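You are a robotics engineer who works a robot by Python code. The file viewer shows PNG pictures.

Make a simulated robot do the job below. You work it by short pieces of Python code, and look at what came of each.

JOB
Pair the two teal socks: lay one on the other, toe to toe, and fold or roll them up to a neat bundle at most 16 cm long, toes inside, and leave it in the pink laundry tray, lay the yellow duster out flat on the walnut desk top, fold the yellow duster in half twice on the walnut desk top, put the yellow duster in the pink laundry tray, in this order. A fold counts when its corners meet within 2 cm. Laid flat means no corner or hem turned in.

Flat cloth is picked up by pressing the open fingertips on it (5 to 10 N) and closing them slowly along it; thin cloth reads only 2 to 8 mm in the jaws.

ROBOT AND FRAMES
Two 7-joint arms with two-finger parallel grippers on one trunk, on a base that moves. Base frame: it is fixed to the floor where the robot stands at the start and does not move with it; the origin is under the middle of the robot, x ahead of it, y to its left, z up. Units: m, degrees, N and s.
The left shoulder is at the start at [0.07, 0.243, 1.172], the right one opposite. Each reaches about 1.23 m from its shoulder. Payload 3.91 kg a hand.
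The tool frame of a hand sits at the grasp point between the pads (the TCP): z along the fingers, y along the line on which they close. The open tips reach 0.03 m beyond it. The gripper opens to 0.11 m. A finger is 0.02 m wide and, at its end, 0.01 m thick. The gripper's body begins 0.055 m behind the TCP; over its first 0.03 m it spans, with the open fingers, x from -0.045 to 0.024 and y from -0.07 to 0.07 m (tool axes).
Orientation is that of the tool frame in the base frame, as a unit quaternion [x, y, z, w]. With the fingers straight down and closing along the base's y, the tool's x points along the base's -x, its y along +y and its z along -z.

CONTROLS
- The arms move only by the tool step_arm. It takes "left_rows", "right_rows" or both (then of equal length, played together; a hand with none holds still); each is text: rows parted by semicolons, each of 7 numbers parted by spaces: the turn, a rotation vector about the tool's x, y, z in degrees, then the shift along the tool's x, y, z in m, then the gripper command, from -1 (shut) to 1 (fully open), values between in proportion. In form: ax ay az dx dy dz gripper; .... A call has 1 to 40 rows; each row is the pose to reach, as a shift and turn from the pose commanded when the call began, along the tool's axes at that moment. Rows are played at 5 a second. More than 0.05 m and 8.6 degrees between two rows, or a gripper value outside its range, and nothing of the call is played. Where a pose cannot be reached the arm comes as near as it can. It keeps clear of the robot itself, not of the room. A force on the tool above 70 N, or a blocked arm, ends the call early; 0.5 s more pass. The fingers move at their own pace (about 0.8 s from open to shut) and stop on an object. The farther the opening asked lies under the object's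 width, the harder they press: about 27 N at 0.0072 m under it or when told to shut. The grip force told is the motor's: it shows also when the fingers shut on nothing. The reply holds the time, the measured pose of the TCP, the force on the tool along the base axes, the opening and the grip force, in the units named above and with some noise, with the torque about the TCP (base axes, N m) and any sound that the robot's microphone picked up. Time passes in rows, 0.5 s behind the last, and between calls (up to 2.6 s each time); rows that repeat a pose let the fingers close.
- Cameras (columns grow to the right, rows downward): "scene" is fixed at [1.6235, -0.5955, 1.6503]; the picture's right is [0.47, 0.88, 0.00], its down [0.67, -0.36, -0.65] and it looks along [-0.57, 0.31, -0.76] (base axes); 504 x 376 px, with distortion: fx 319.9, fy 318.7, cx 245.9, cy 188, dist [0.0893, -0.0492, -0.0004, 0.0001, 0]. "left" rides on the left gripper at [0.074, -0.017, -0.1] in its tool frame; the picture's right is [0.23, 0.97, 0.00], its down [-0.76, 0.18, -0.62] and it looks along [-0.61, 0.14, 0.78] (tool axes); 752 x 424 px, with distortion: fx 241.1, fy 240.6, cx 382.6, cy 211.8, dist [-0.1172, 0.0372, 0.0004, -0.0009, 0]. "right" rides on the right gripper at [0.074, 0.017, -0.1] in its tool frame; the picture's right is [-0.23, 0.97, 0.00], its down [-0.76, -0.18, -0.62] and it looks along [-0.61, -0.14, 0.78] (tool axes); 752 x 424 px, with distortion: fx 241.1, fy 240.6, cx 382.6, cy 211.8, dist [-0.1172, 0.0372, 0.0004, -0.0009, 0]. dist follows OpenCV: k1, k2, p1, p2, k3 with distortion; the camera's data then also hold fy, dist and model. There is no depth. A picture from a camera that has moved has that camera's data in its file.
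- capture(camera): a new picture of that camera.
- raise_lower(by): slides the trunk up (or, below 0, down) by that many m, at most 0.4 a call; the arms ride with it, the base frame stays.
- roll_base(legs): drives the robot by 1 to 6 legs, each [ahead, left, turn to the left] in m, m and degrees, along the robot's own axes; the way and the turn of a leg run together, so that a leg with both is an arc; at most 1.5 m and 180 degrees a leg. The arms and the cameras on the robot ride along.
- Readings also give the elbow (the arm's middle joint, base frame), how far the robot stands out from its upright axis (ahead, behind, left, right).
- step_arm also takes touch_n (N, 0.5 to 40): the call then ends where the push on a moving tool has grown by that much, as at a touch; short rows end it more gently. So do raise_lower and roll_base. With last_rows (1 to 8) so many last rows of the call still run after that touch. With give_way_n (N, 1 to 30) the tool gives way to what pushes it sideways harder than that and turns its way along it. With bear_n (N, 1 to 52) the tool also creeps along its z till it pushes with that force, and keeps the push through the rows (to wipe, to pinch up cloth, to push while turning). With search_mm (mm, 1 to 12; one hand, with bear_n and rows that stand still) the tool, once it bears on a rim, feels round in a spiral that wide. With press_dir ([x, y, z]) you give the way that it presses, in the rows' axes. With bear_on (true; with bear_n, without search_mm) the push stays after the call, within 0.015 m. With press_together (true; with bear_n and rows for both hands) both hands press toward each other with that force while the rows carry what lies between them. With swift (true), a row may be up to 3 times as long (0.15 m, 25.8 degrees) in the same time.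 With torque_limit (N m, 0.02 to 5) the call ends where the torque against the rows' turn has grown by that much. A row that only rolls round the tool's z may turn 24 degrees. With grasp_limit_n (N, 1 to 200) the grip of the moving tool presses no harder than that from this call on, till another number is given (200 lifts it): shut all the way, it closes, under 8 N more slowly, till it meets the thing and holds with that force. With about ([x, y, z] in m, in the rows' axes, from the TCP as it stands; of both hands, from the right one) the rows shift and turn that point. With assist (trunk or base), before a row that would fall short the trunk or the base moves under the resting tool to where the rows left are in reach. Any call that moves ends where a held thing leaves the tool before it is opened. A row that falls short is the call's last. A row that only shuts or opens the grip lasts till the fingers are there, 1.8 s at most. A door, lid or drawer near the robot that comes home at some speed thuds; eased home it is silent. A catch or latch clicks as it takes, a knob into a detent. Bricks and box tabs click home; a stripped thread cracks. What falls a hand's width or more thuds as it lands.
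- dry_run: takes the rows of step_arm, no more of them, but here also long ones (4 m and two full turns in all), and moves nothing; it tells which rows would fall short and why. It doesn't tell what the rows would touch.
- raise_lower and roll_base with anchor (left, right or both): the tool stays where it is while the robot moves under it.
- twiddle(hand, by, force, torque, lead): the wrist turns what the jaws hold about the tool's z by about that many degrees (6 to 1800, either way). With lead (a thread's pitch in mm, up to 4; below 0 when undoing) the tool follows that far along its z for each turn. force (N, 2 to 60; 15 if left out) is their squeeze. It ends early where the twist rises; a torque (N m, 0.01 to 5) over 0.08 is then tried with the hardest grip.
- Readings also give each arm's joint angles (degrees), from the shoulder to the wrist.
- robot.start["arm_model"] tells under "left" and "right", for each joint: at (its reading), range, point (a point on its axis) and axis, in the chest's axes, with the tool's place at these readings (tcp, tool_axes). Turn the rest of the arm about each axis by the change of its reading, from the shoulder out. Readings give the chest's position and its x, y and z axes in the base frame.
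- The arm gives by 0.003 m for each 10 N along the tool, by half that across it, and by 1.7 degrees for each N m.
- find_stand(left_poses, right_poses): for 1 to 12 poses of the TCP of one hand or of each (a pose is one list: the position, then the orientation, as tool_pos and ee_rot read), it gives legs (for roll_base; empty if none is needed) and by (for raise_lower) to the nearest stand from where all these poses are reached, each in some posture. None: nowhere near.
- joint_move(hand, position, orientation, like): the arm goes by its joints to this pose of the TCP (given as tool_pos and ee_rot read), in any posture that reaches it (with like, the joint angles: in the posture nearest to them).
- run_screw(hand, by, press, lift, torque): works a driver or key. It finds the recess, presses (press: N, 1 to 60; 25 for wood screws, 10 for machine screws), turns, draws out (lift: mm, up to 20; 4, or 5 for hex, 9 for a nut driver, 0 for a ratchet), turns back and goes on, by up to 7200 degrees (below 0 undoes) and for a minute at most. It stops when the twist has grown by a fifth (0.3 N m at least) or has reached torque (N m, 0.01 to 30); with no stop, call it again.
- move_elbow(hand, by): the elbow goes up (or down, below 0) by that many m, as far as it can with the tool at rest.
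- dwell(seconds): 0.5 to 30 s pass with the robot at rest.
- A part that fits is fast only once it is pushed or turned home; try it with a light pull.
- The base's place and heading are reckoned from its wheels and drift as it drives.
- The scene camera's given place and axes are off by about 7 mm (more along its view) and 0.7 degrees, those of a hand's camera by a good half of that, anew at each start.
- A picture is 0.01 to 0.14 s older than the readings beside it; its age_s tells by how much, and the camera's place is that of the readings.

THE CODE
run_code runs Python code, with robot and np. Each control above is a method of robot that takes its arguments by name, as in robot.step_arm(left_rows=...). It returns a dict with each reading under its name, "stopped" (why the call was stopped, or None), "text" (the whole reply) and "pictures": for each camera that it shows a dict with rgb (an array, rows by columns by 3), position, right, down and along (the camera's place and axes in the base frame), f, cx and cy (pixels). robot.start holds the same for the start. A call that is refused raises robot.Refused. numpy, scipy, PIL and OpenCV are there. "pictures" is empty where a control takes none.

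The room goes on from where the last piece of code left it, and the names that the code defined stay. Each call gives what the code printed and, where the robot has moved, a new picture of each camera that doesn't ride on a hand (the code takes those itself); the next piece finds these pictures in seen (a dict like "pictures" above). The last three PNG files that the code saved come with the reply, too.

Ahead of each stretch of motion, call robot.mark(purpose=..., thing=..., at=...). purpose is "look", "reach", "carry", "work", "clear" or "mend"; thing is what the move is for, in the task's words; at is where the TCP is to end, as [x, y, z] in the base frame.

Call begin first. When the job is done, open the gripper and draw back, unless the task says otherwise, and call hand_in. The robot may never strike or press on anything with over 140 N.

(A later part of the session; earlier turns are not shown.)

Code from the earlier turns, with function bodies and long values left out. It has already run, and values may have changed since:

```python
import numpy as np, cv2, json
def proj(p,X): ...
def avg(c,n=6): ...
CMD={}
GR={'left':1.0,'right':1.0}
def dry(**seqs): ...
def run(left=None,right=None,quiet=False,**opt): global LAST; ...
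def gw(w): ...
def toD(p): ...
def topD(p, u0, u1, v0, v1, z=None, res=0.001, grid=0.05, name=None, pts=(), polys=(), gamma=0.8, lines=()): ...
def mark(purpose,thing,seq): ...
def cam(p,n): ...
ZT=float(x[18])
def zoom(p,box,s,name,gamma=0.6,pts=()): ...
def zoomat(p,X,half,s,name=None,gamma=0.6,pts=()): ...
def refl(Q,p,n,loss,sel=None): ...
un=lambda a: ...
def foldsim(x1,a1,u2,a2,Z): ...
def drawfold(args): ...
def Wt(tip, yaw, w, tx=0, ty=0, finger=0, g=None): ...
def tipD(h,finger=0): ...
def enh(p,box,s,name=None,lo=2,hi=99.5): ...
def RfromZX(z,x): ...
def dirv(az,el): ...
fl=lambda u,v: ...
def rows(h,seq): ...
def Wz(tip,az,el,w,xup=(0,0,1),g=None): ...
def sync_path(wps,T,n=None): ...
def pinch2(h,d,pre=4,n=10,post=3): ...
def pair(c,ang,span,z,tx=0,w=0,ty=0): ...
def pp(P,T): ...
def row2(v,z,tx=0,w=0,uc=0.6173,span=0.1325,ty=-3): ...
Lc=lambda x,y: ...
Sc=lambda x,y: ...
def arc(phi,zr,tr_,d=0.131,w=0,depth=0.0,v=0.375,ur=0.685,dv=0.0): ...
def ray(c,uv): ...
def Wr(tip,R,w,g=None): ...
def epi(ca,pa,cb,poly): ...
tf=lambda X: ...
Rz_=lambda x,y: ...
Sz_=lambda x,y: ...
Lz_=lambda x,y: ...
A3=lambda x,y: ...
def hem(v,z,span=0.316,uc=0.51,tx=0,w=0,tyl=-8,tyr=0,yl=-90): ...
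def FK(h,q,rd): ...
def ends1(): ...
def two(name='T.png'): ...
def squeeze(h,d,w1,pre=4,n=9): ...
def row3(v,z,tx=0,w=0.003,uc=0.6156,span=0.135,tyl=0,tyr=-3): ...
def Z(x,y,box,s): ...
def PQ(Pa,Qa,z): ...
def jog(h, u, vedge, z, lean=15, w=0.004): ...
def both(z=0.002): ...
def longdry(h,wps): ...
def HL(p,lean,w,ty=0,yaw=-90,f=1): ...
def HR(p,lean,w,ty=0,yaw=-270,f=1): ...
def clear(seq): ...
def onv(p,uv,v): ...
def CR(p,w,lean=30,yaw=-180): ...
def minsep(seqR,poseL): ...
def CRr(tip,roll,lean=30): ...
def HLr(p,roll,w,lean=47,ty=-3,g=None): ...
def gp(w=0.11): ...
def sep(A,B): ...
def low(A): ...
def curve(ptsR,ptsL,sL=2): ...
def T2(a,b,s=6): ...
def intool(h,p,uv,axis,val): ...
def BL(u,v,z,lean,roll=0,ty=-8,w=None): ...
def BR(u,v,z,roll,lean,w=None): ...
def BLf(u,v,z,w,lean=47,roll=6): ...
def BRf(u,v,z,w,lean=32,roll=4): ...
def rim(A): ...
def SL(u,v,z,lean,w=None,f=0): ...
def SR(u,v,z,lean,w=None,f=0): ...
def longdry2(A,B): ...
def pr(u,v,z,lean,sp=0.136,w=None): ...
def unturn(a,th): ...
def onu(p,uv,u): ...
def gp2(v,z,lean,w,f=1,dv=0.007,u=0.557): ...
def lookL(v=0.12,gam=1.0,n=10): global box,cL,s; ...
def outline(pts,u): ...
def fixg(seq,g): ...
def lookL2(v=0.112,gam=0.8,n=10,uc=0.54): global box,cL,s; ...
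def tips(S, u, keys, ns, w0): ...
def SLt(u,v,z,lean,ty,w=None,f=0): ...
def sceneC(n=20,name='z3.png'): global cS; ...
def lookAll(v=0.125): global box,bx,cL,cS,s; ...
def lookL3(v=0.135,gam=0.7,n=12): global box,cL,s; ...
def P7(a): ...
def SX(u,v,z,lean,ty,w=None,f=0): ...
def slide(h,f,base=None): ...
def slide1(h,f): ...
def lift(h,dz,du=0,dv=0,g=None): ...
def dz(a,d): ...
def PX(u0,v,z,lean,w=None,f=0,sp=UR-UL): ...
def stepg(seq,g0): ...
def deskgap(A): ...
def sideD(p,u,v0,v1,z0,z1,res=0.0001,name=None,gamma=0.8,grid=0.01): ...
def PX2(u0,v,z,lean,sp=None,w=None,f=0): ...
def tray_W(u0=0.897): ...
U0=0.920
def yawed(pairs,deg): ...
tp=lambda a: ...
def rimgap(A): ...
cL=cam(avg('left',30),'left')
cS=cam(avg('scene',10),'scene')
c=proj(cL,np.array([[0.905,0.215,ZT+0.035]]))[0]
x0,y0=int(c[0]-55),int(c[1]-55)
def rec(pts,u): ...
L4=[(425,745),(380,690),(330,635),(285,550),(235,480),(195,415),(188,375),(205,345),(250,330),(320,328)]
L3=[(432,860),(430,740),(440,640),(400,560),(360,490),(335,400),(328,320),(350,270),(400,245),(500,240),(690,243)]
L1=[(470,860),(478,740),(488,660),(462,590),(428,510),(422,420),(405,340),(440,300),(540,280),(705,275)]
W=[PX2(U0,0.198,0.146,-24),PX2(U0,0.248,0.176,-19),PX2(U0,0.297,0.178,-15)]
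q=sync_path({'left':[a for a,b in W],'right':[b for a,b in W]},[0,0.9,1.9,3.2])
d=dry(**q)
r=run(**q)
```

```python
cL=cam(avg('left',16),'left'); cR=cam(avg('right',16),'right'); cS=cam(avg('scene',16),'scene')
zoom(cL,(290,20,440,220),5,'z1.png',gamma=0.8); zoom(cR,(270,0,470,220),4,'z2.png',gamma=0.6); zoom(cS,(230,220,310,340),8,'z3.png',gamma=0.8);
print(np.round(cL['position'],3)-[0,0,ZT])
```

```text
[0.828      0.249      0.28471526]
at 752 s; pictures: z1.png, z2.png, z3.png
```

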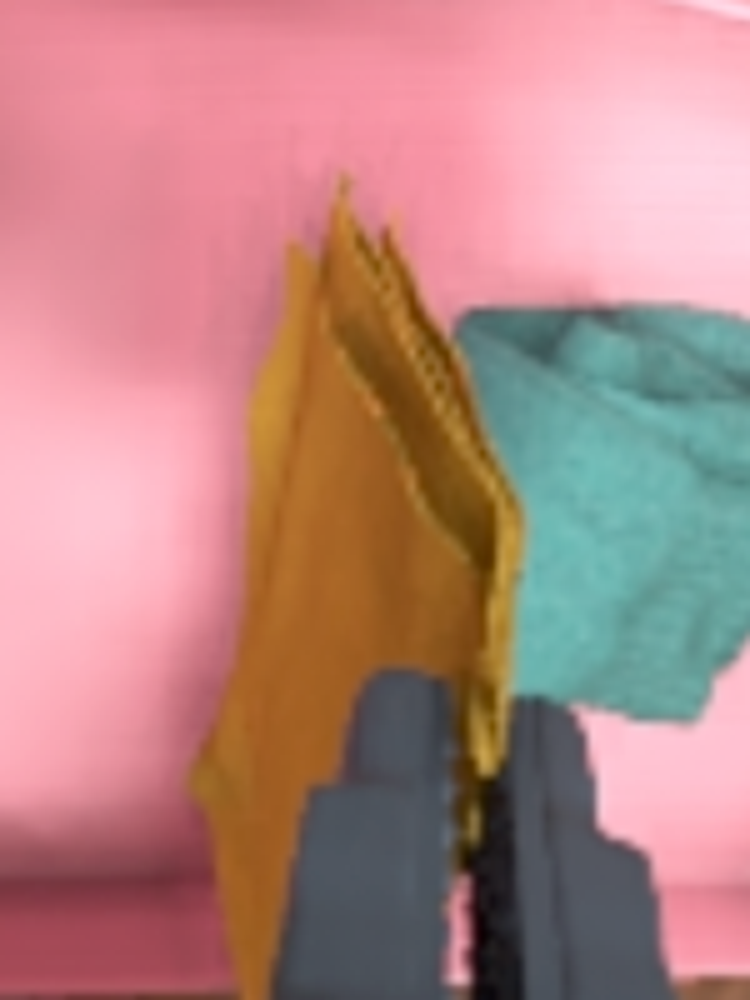

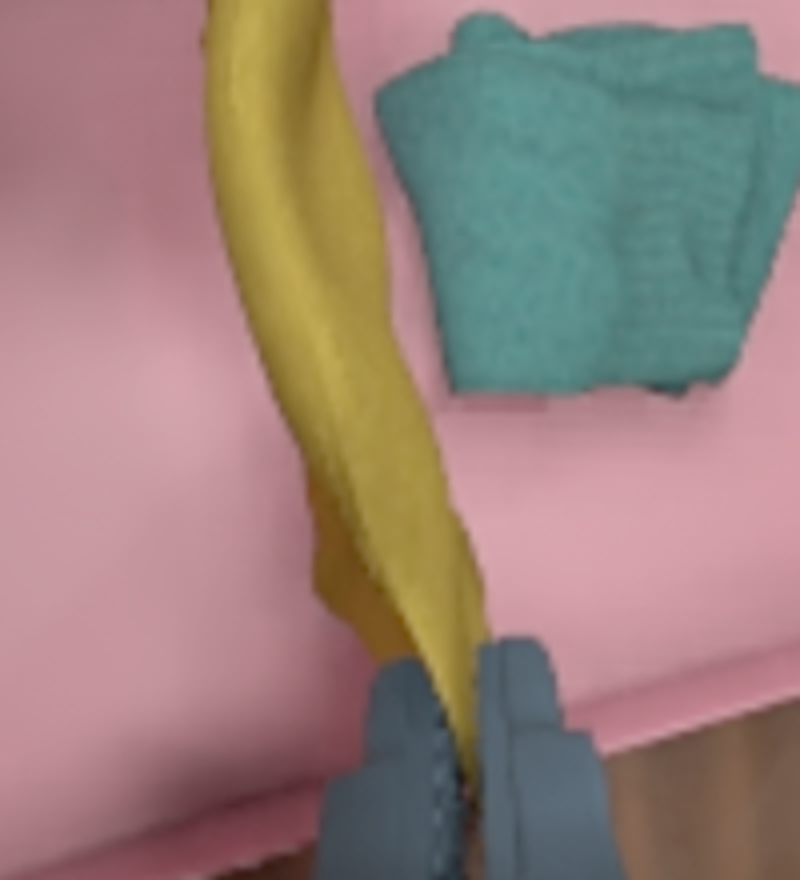

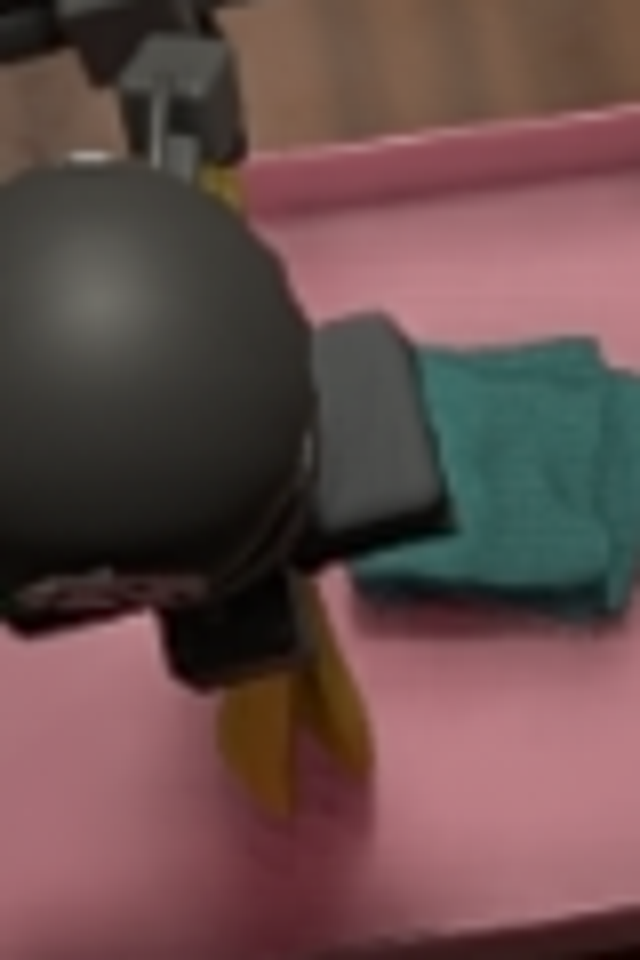

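```python
for nm,px,us in (('L3',(345,175),(0.890,0.892)),('L4',(292,240),(0.899,0.901,0.903)),('L1',(388,220),(0.895,0.897))):
    print(nm,[np.round(np.ravel(onu(cL,np.array([[px[0]/5+290-0.5,px[1]/5+20-0.5]]),u))-[0,0,ZT],3).tolist() for u in us])
pts=[(0.296,0.164,-15),(0.284,0.154,-15),(0.255,0.146,-16),(0.224,0.139,-18)]
W=[PX2(U0,v,z,l) for v,z,l in pts]
q=sync_path({'left':[a for a,b in W],'right':[b for a,b in W]},[0,0.6,1.1,1.8,2.7])
d=dry(**q); assert 'every row' in d['text']
mark('carry','yellow duster',[PX2(U0,0.112,0.021,-26)[0]])
r=run(**q)
for h in ('left','right'): print(h,tipD(h)-[0,0,ZT],toD(np.array(r[h+'_elbow'])))
cL=cam(avg('left',30),'left')
zoomat(cL,np.array([[0.905,0.25,ZT+0.045]]),55,8,'z1.png',gamma=1.1)
topD(cL,0.87,0.97,0.19,0.33,z=ZT+0.006,res=0.00015,grid=0.01,name='t1.png',gamma=1.1);
cS=cam(avg('scene',16),'scene'); zoom(cS,(200,230,300,340),8,'z3.png',gamma=0.8);
```

```text
L3 [[0.89, 0.299, 0.038], [0.892, 0.3, 0.03]]
L4 [[0.899, 0.288, 0.051], [0.901, 0.29, 0.044], [0.903, 0.291, 0.038]]
L1 [[0.895, 0.307, 0.043], [0.897, 0.309, 0.036]]
DRY every row is in reach
t 755.3 stopped: None | base [0.497, -0.845, 52.6]
  left [1.24, -0.4369, 0.9465] F [0.2, 0.2, -0.1] w 0.005 g 27.0 q [42.4, -14.8, -52.0, 72.1, 10.9, -95.2, -17.7] elb [0.699, -0.4605, 1.0088]
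  right [1.3735, -0.4856, 0.9462] F [-0.6, -1.1, -0.6] w 0.0046 g 26.9 q [26.2, 40.1, -13.1, 89.6, -122.3, 90.9, -98.2] elb [1.1346, -0.9761, 1.0121]
   ["left joints allow a turn about the tool's z of: [180.0, 0.0]", "right joints allow a turn about the tool's z of: [300.0, -80.0]", 'stops so far: 1']
left [0.91795199 0.22348726 0.13690492] [0.41033689 0.0146034  1.0088    ]
right [1.04948164 0.2212747  0.13692413] [ 0.99111464 -0.32932671  1.0121    ]
at 755 s; pictures: scene, z1.png, t1.png, z3.png
```

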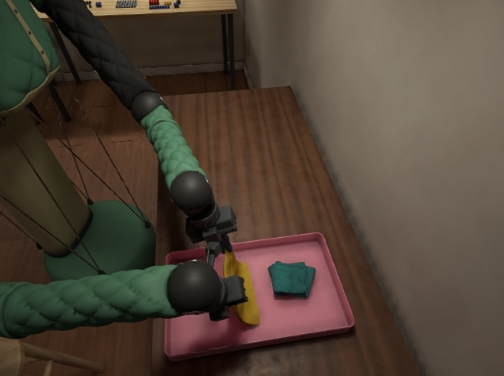

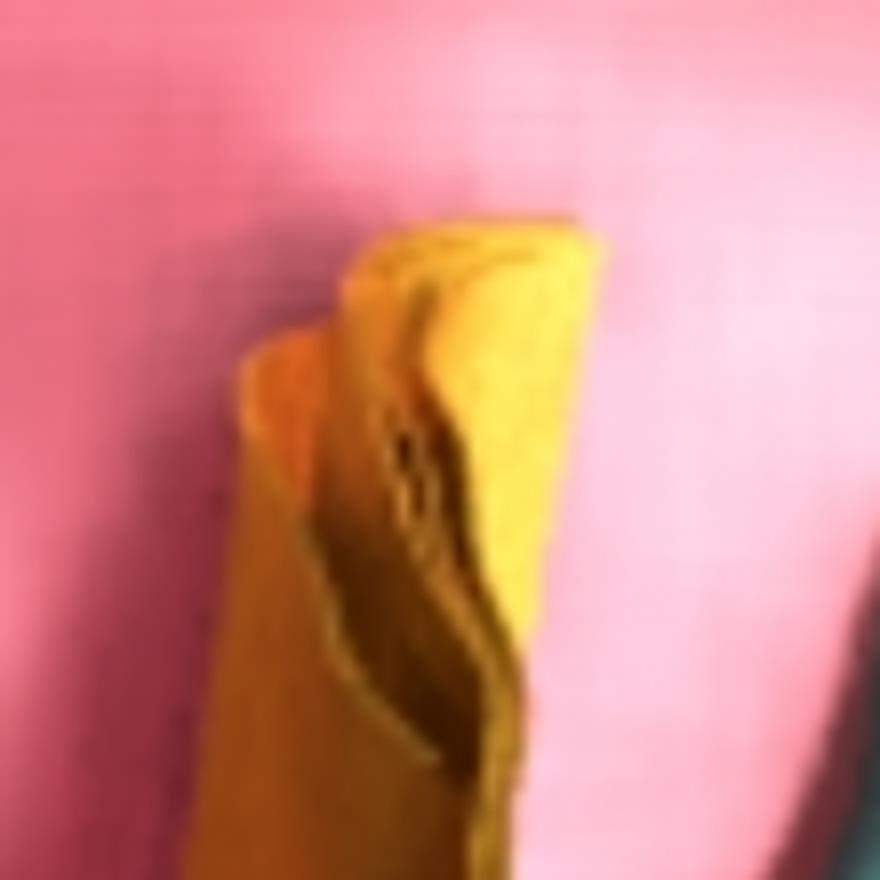

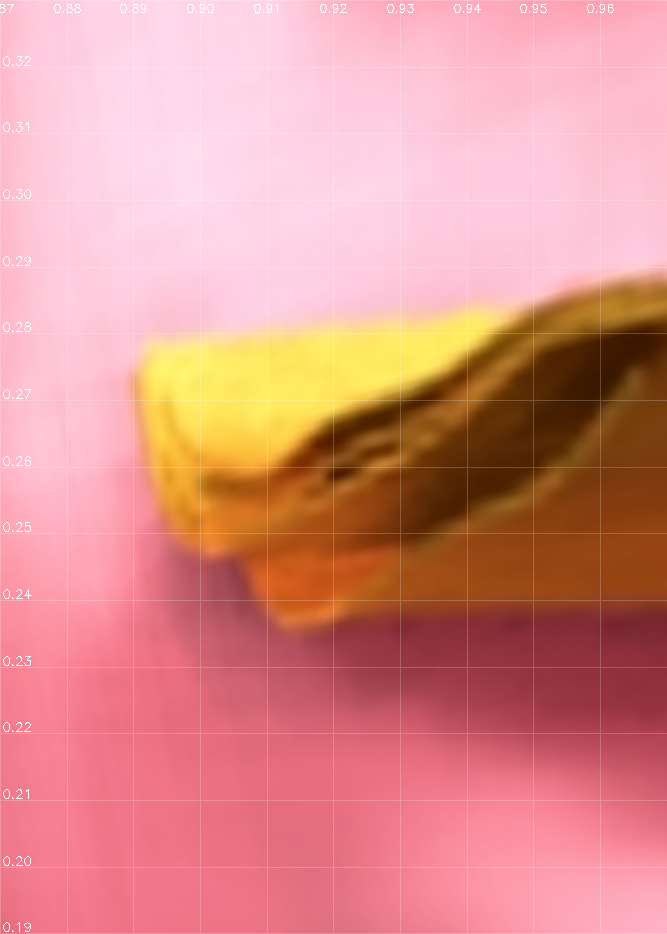

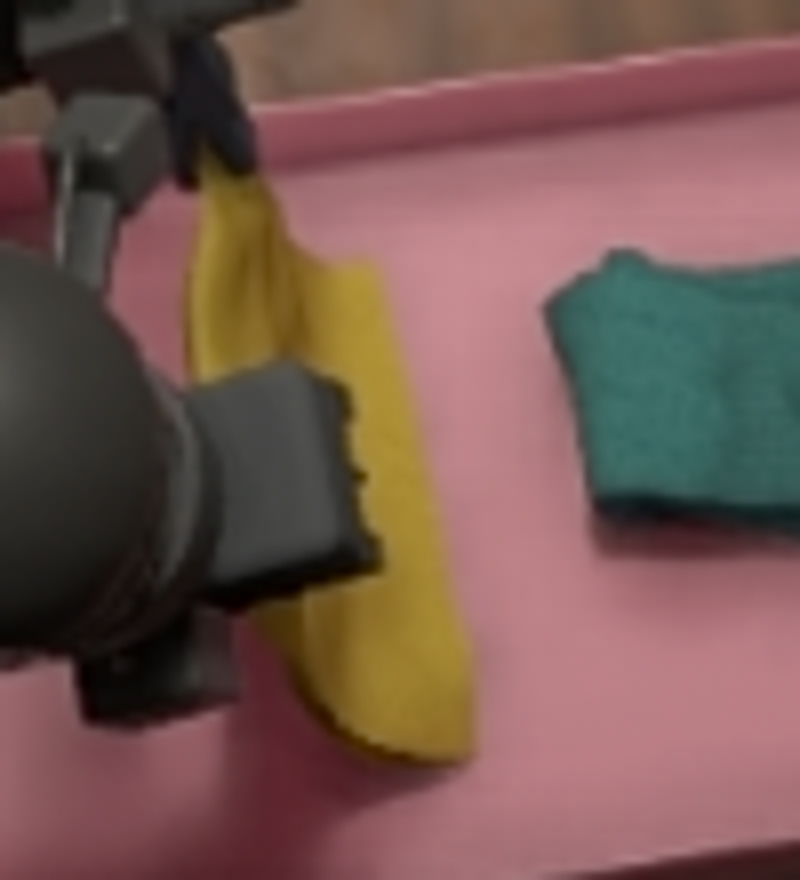

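```python
pts=[(0.203,0.137,-20),(0.187,0.127,-23),(0.174,0.114,-25)]
W=[PX2(U0,v,z,l) for v,z,l in pts]
q=sync_path({'left':[a for a,b in W],'right':[b for a,b in W]},[0,0.7,1.3,1.9])
r=run(**q)
for h in ('left','right'): print(h,tipD(h)-[0,0,ZT],toD(np.array(r[h+'_elbow'])))
cL=cam(avg('left',30),'left')
zoomat(cL,np.array([[0.905,0.215,ZT+0.035]]),55,8,'z1.png',gamma=1.3)
topD(cL,0.87,0.97,0.16,0.30,z=ZT+0.006,res=0.00015,grid=0.01,name='t1.png',gamma=1.3);
cS=cam(avg('scene',16),'scene'); zoom(cS,(190,230,290,340),8,'z3.png',gamma=0.8);
```

```text
t 758.2 stopped: None | base [0.497, -0.8451, 52.6]
  left [1.2237, -0.4879, 0.9214] F [0.8, -0.7, 0.4] w 0.005 g 26.9 q [38.7, -13.9, -58.3, 76.5, 3.9, -94.1, -13.4] elb [0.6813, -0.4739, 0.9807]
  right [1.3555, -0.536, 0.9217] F [-1.0, -0.4, -0.5] w 0.0046 g 26.8 q [15.3, 41.8, -6.5, 96.2, -120.9, 82.8, -100.8] elb [1.104, -1.0415, 0.9938]
   ["left joints allow a turn about the tool's z of: [200.0, 0.0]", "right joints allow a turn about the tool's z of: [300.0, -70.0]", 'stops so far: 1']
left [0.91923822 0.17332874 0.11308247] [ 0.39801984 -0.00386659  0.9807    ]
right [1.04904611 0.17114266 0.11372579] [ 0.98369196 -0.40114888  0.9938    ]
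at 758 s; pictures: scene, z1.png, t1.png, z3.png
```

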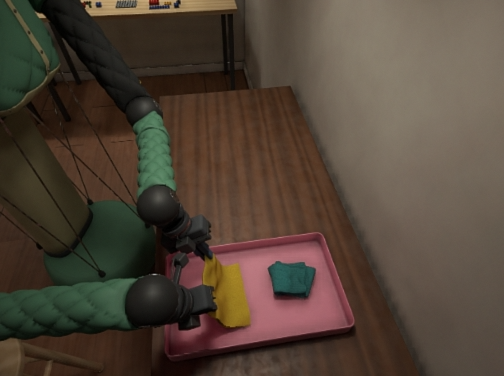

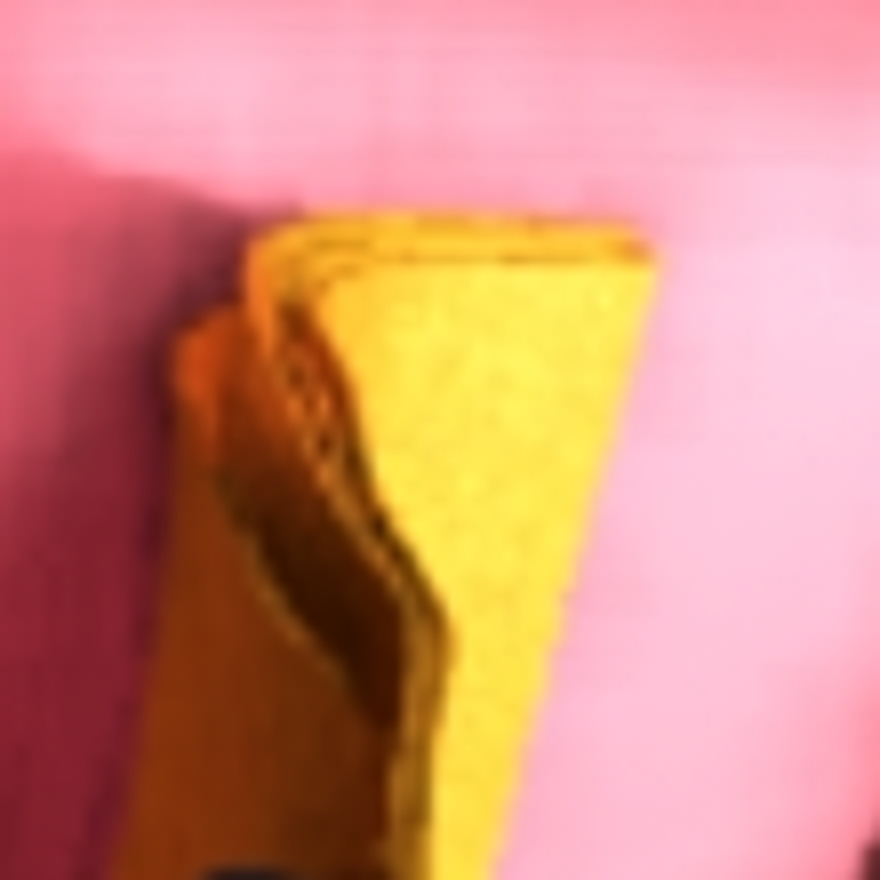

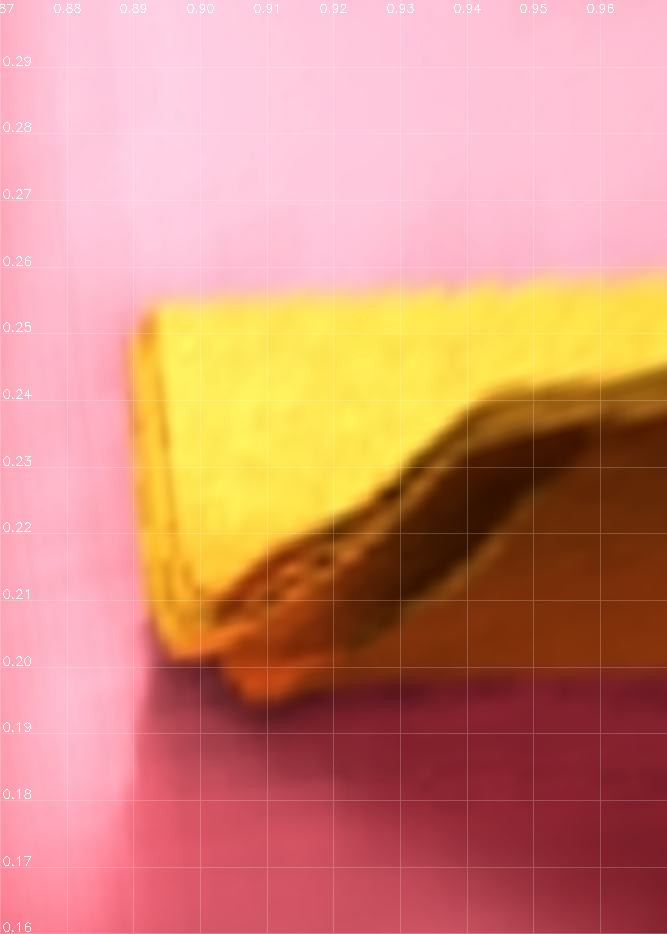

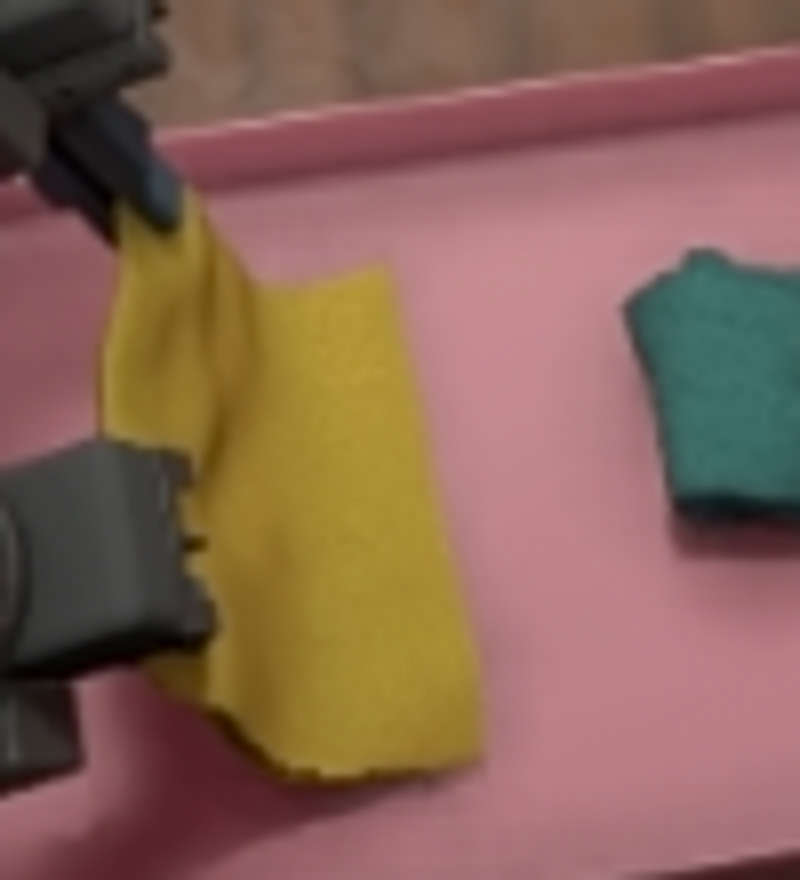

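```python
pts=[(0.153,0.093,-26),(0.130,0.062,-26),(0.115,0.037,-26),(0.109,0.022,-26)]
W=[PX2(U0,v,z,l) for v,z,l in pts]
q=sync_path({'left':[a for a,b in W],'right':[b for a,b in W]},[0,0.7,1.5,2.2,2.8])
gl,gr=rimgap(q['left']),rimgap(q['right']); print(gl,gr)
d=dry(**q); assert 'every row' in d['text'] and min(gl.min(),gr.min())>0.011
mark('carry','yellow duster',q['left'])
r=run(**q)
for h in ('left','right'): print(h,tipD(h)-[0,0,ZT],toD(np.array(r[h+'_elbow'])))
cL=cam(avg('left',24),'left'); cR=cam(avg('right',24),'right')
zoom(cL,(290,90,620,300),3,'z1.png',gamma=1.2)
topD(cL,0.86,1.00,0.04,0.28,z=ZT+0.007,res=0.00025,grid=0.02,name='t1.png',gamma=1.3);
cS=cam(avg('scene',16),'scene'); zoom(cS,(155,230,290,350),7,'z3.png',gamma=0.8);
```

```text
[0.085 0.082 0.078 0.073 0.069 0.064 0.06  0.053 0.046 0.038 0.031 0.025
 0.02  0.016 0.014 0.013] [0.085 0.082 0.078 0.073 0.069 0.065 0.06  0.053 0.046 0.038 0.031 0.025
 0.02  0.016 0.014 0.013]
DRY every row is in reach
t 761.6 stopped: None | base [0.497, -0.8451, 52.6]
  left [1.2026, -0.5502, 0.8311] F [0.2, -0.5, 1.4] w 0.005 g 27.5 q [35.3, -13.2, -66.9, 74.0, 2.5, -88.9, -5.5] elb [0.6621, -0.4943, 0.9572]
  right [1.3327, -0.5985, 0.8306] F [-0.2, -0.1, 0.0] w 0.0046 g 27.3 q [4.2, 41.6, -3.0, 96.5, -121.0, 74.5, -106.0] elb [1.0572, -1.1045, 0.9752]
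   ["left joints allow a turn about the tool's z of: [210.0, 0.0]", "right joints allow a turn about the tool's z of: [310.0, -70.0]", 'stops so far: 1']
left [0.91973124 0.10806321 0.02301288] [ 0.38658507 -0.02944091  0.9572    ]
right [1.04798572 0.10511206 0.02286845] [ 0.96017972 -0.47602487  0.9752    ]
at 762 s; pictures: scene, z1.png, t1.png, z3.png
```

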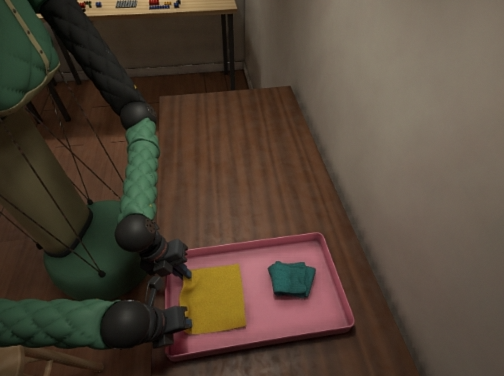

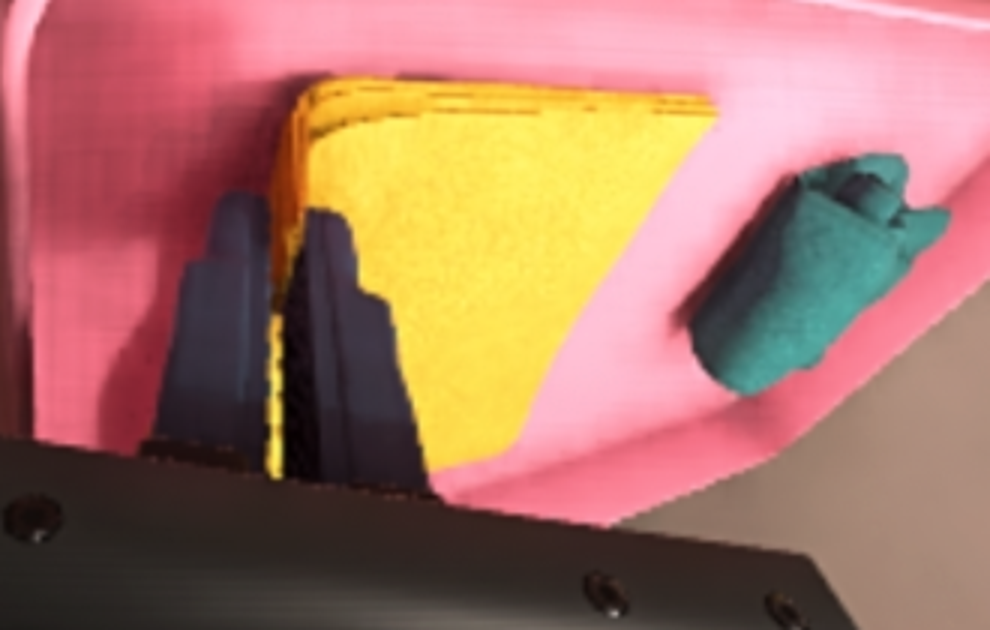

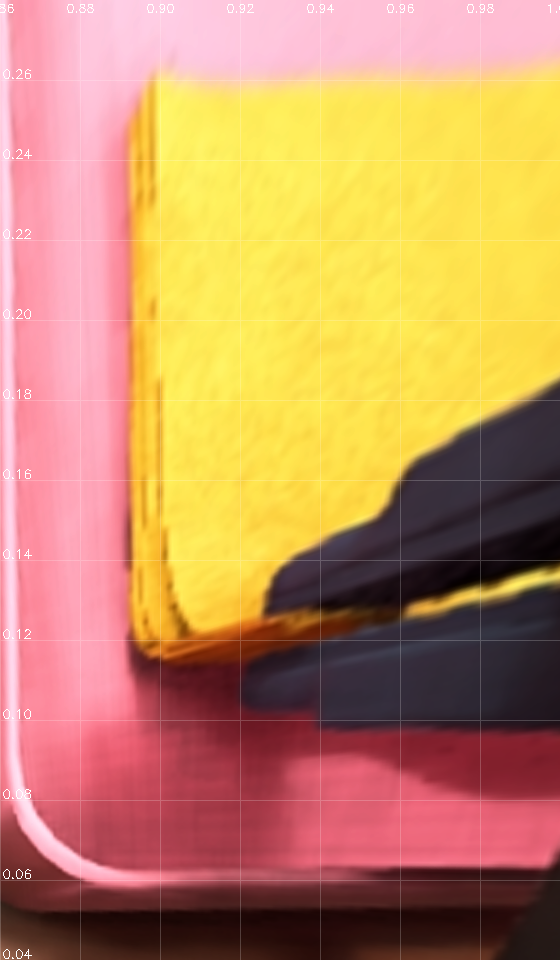

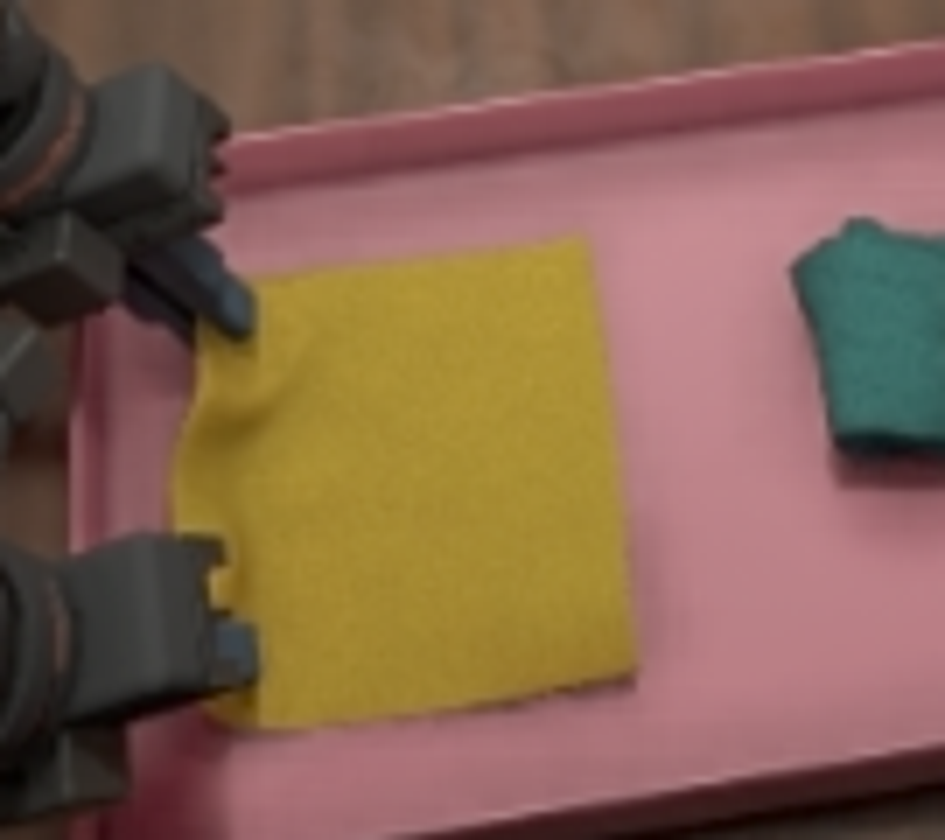

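```python
W0=PX2(U0,0.109,0.022,-26,w=0.020)
pts=[(0.098,0.042,-26,0.020),(0.086,0.075,-25,0.026),(0.078,0.125,-22,0.055)]
W=[PX2(U0,v,z,l,w=w) for v,z,l,w in pts]
GRs=dict(GR)
for h in GR: GR[h]=gw(0.020)
q=sync_path({'left':[a for a,b in W],'right':[b for a,b in W]},[0,0.7,1.4,2.3])
for i,h in enumerate(('left','right')):
    q[h]=[(CMD[h][0],CMD[h][1],gw(0.020))]+stepg(q[h],gw(0.020))
GR.update(GRs)
gl,gr=rimgap(q['left']),rimgap(q['right']); print(gl,gr,[round((a[2]+1)*0.055,3) for a in q['left']])
d=dry(**q); assert 'every row' in d['text'] and min(gl.min(),gr.min())>0.005
mark('clear','yellow duster',q['left'])
r=run(**q)
for h in ('left','right'): print(h,tipD(h)-[0,0,ZT],toD(np.array(r[h+'_elbow'])))
```

```text
[0.003 0.003 0.002 0.002 0.002 0.002 0.003 0.012 0.022 0.032 0.043 0.053
 0.065 0.073 0.076] [0.003 0.003 0.002 0.002 0.002 0.002 0.003 0.011 0.021 0.031 0.041 0.052
 0.064 0.071 0.075] [0.02, 0.02, 0.02, 0.02, 0.02, 0.02, 0.02, 0.024, 0.024, 0.03, 0.036, 0.043, 0.049, 0.055, 0.055]
DRY every row is in reach
Traceback (most recent call last):
  File "code379", line 11, in <module>
    d=dry(**q); assert 'every row' in d['text'] and min(gl.min(),gr.min())>0.005
                       ^^^^^^^^^^^^^^^^^^^^^^^^^^^^^^^^^^^^^^^^^^^^^^^^^^^^^^^^^
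AssertionError
at 762 s; pictures: scene
```

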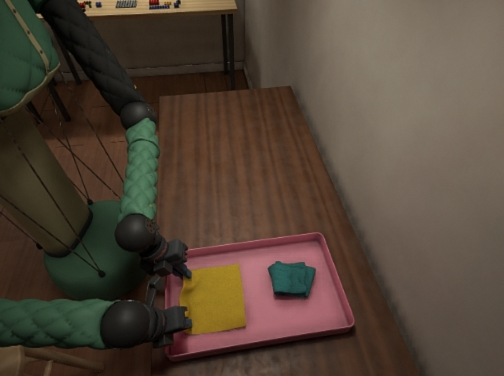

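```python
cL=cam(avg('left',30),'left'); cR=cam(avg('right',30),'right')
topD(cL,0.85,1.12,0.04,0.31,z=ZT+0.007,res=0.0003,grid=0.02,name='t1.png',gamma=1.3);
topD(cR,0.85,1.12,0.04,0.31,z=ZT+0.007,res=0.0003,grid=0.02,name='t2.png',gamma=0.8);
cS=cam(avg('scene',30),'scene'); zoom(cS,(155,230,330,360),6,'z3.png',gamma=0.8);
```

```text
at 762 s; pictures: t1.png, t2.png, z3.png
```

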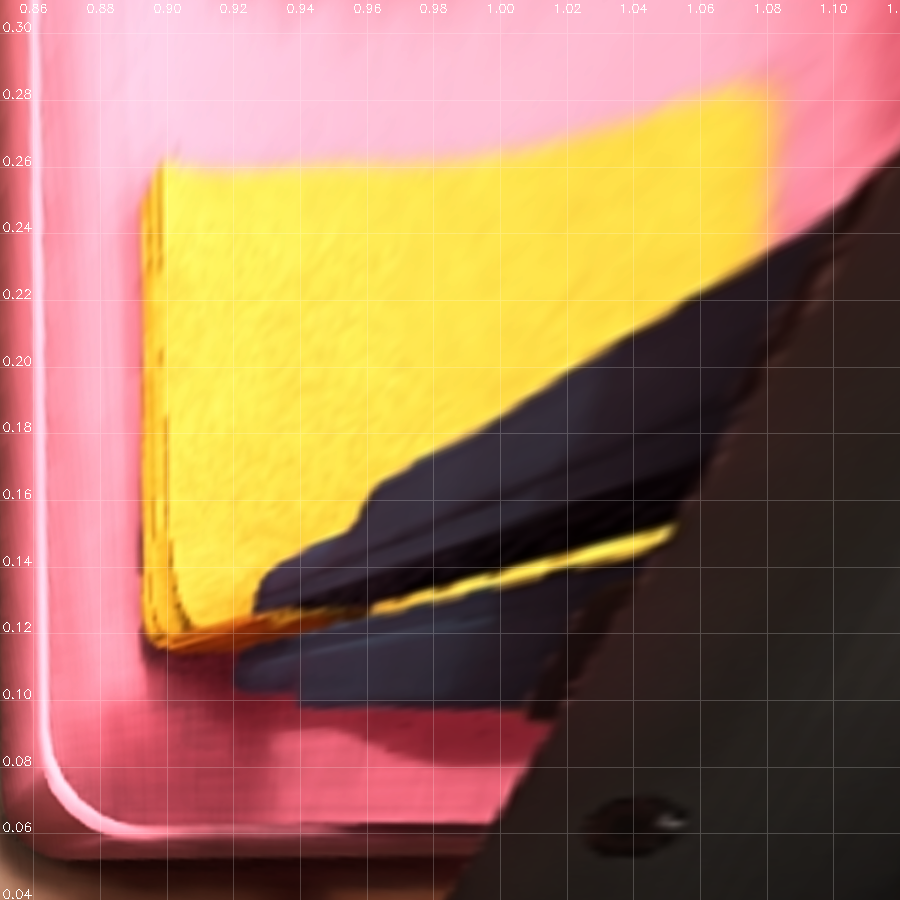

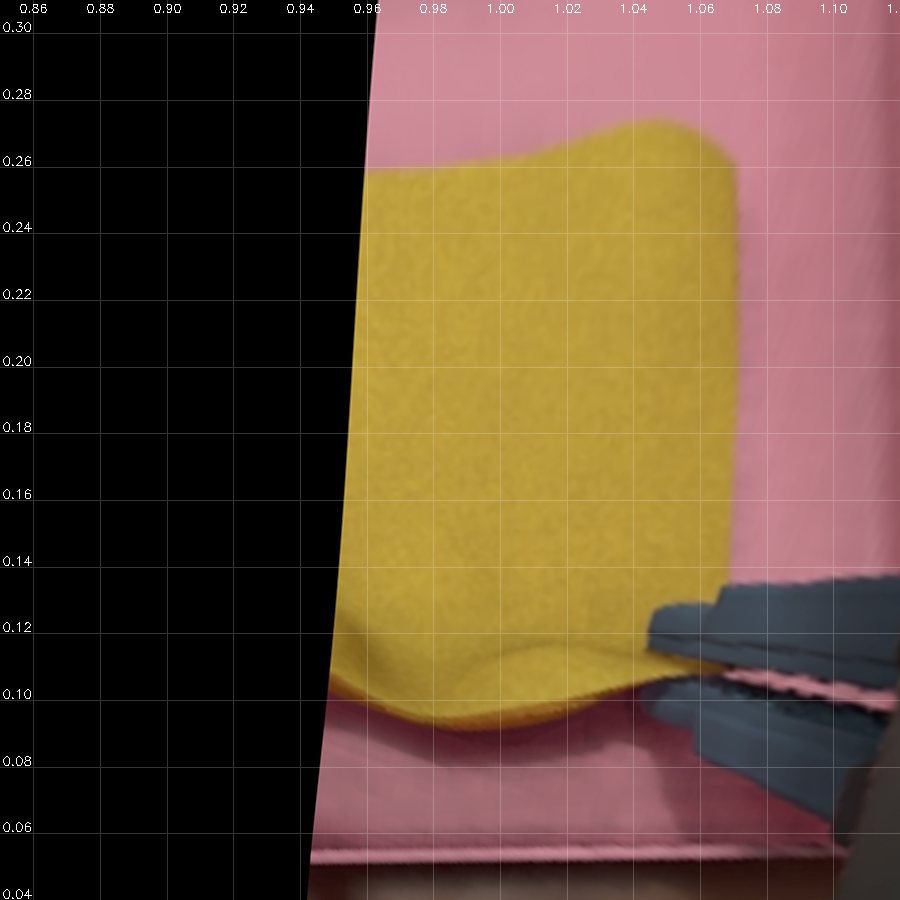

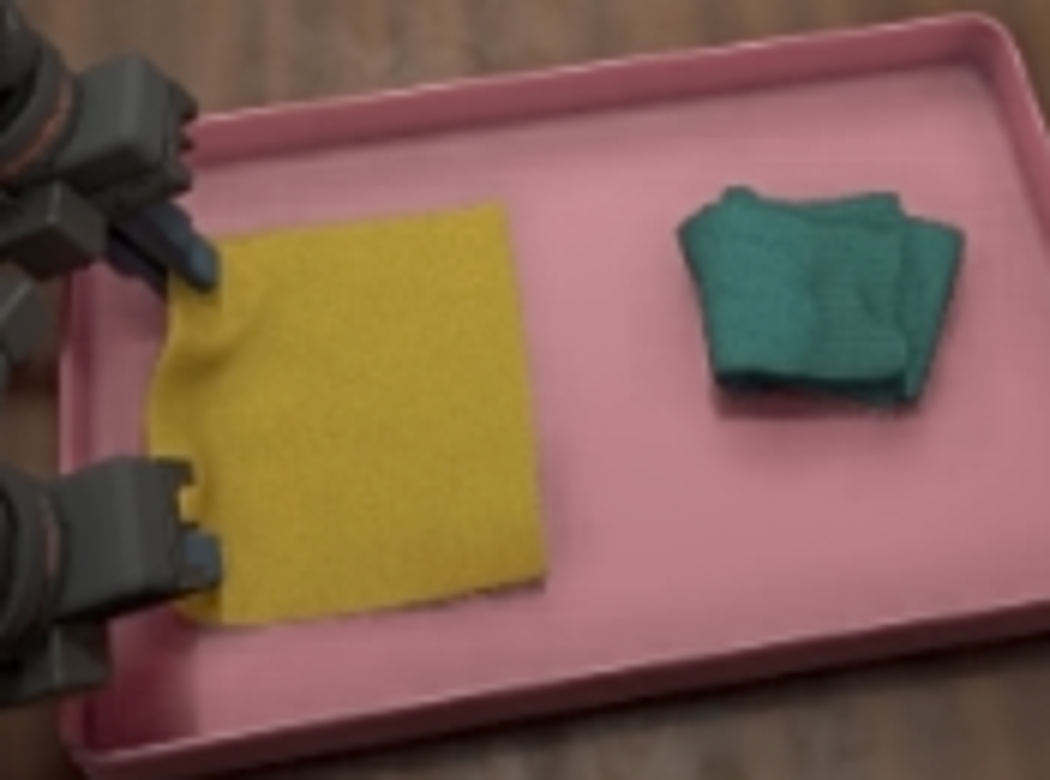

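```python
pts=[(0.101,0.042,-26,0.014),(0.089,0.075,-25,0.022),(0.082,0.125,-22,0.055)]
W=[PX2(U0,v,z,l,w=w) for v,z,l,w in pts]
GRs=dict(GR)
for h in GR: GR[h]=gw(0.014)
q=sync_path({'left':[a for a,b in W],'right':[b for a,b in W]},[0,0.7,1.4,2.3])
for h in ('left','right'):
    q[h]=[(CMD[h][0],CMD[h][1],gw(0.014))]+stepg(q[h],gw(0.014))
GR.update(GRs)
gl,gr=rimgap(q['left']),rimgap(q['right']); print(gl,gr,[round((a[2]+1)*0.055,3) for a in q['left']])
d=dry(**q); assert 'every row' in d['text'] and min(gl.min(),gr.min())>0.005
mark('clear','yellow duster',q['left'])
r=run(**q)
for h in ('left','right'): print(h,tipD(h)-[0,0,ZT],toD(np.array(r[h+'_elbow'])))
cL=cam(avg('left',30),'left'); cR=cam(avg('right',30),'right')
topD(cL,0.85,1.12,0.04,0.31,z=ZT+0.007,res=0.0003,grid=0.02,name='t1.png',gamma=1.3);
topD(cR,0.85,1.12,0.04,0.31,z=ZT+0.007,res=0.0003,grid=0.02,name='t2.png',gamma=0.8);
cS=cam(avg('scene',30),'scene'); zoom(cS,(155,230,330,360),6,'z3.png',gamma=0.8);
```

```text
[0.006 0.006 0.006 0.007 0.007 0.008 0.008 0.012 0.022 0.031 0.041 0.052
 0.063 0.071 0.075] [0.006 0.006 0.006 0.007 0.007 0.008 0.008 0.011 0.021 0.03  0.04  0.051
 0.062 0.07  0.074] [0.014, 0.014, 0.014, 0.014, 0.014, 0.014, 0.014, 0.019, 0.019, 0.027, 0.034, 0.041, 0.048, 0.055, 0.055]
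DRY every row is in reach
t 765.5 stopped: None | base [0.497, -0.8451, 52.6]
  left [1.193, -0.5751, 0.9345] F [0.4, 0.4, 0.5] w 0.0547 g 0.0 q [37.9, -14.0, -64.7, 83.1, 7.9, -100.3, -5.6] elb [0.6779, -0.4821, 0.9774]
  right [1.3264, -0.6216, 0.9355] F [0.6, -0.1, 0.5] w 0.0548 g 0.1 q [4.7, 47.4, 0.0, 104.9, -116.5, 84.2, -98.6] elb [1.088, -1.1301, 1.0151]
   ["left joints allow a turn about the tool's z of: [210.0, 0.0]", "right joints allow a turn about the tool's z of: [300.0, -80.0]", 'stops so far: 1']
left [0.91891395 0.07953808 0.12561643] [ 0.39750164 -0.01272838  0.9774    ]
right [1.04957283 0.07947331 0.12700668] [ 0.99767911 -0.49008886  1.0151    ]
at 766 s; pictures: scene, t1.png, t2.png, z3.png
```

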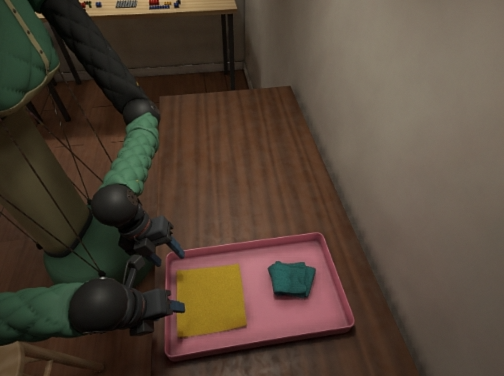

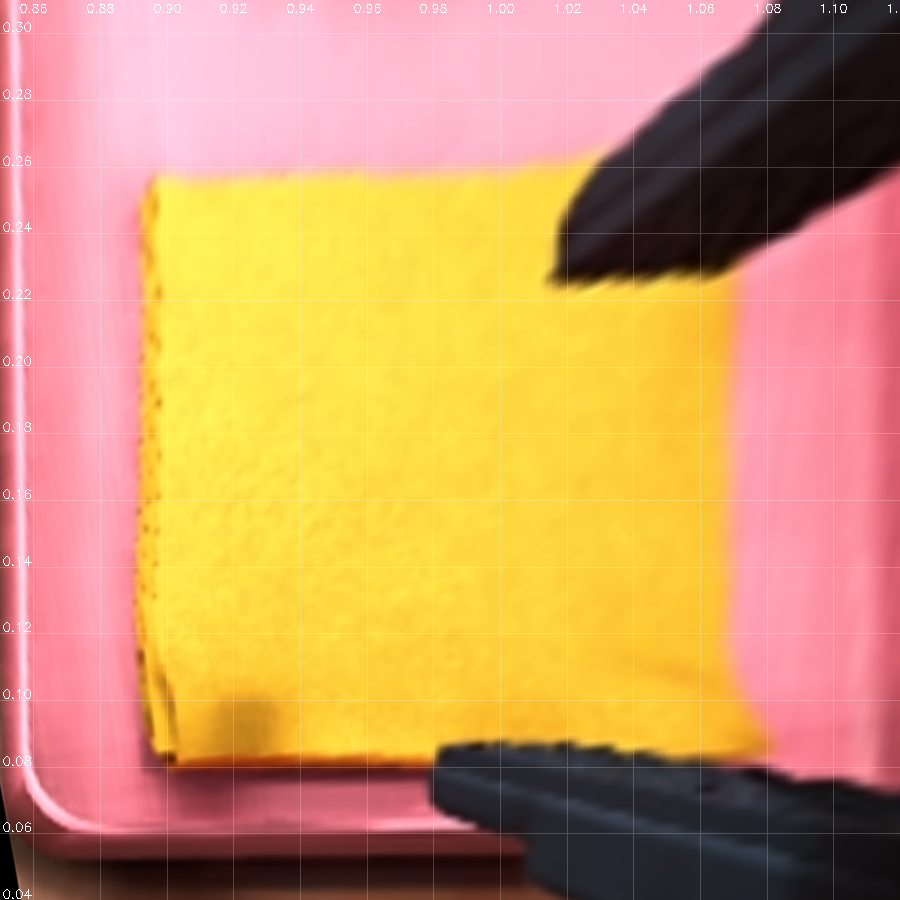

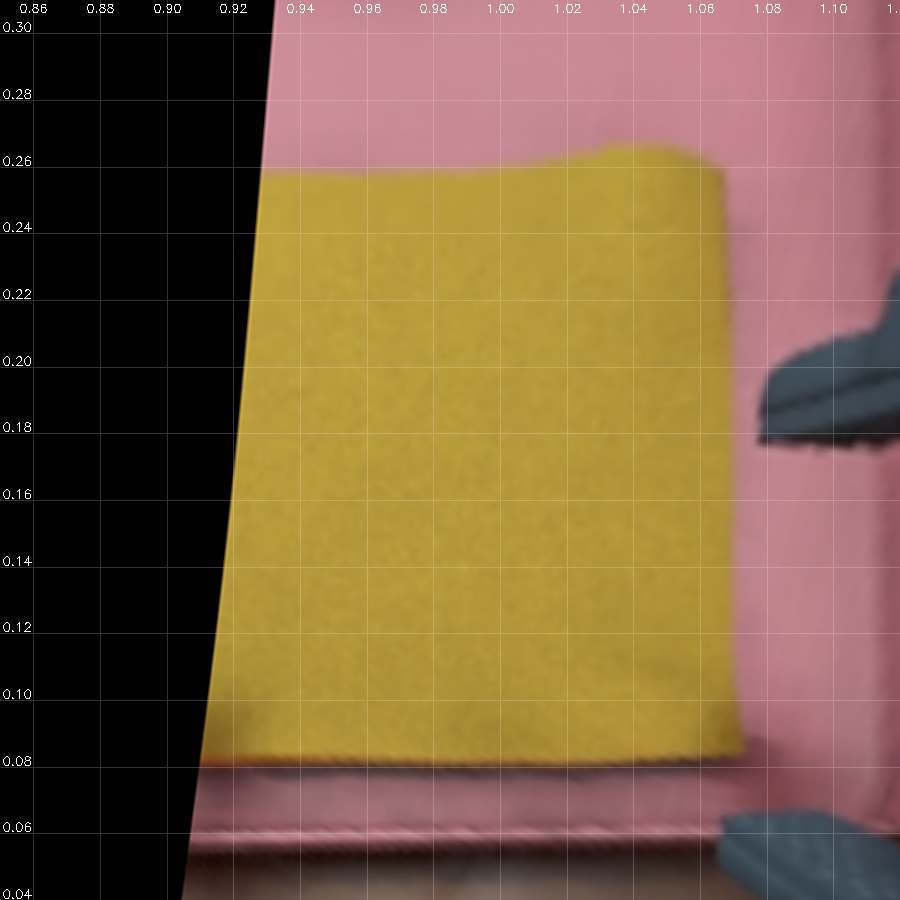

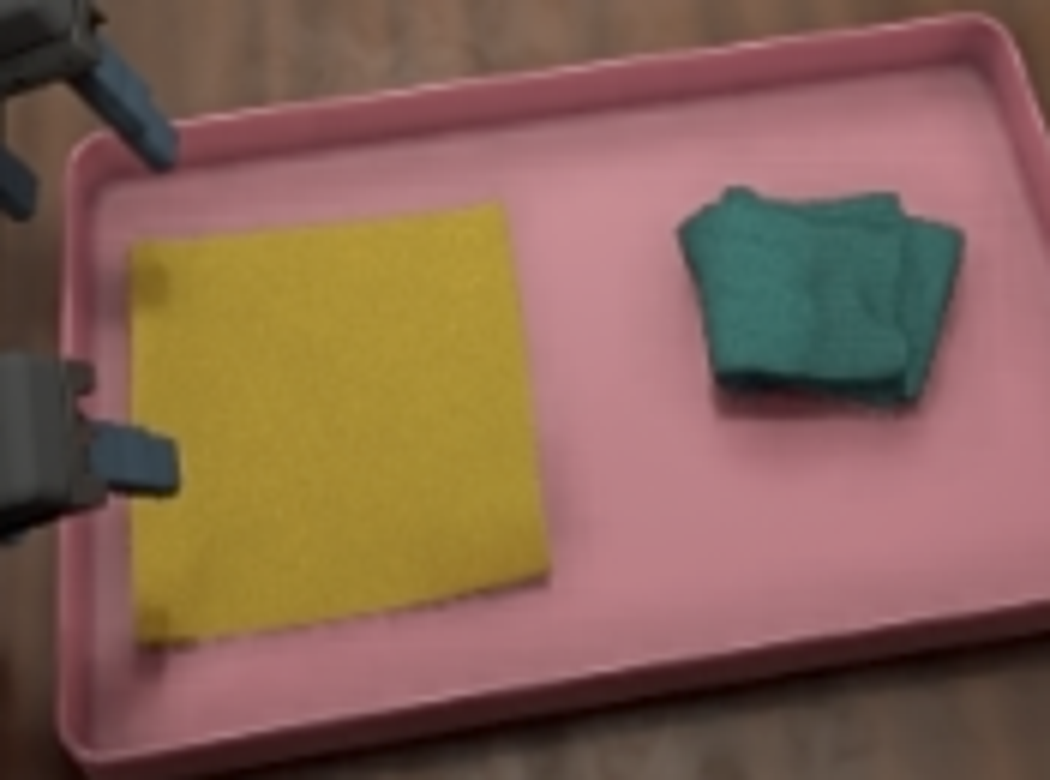

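```python
cS=cam(avg('scene',80),'scene'); cL=cam(avg('left',60),'left')
zoom(cS,(212,312,256,340),22,'z1.png',gamma=0.7)
topD(cL,0.875,0.935,0.215,0.275,z=ZT+0.007,res=0.00007,grid=0.01,name='t1.png',gamma=1.6);
topD(cS,0.84,1.14,0.03,0.53,z=ZT+0.015,res=0.0005,grid=0.05,name='t2.png',gamma=0.8);
print(np.round(cS['position'],3)-[0,0,ZT],np.round(cL['position'],3)-[0,0,ZT])
```

```text
[1.31       0.208      0.86771526] [0.829      0.021      0.22971526]
at 766 s; pictures: z1.png, t1.png, t2.png
```

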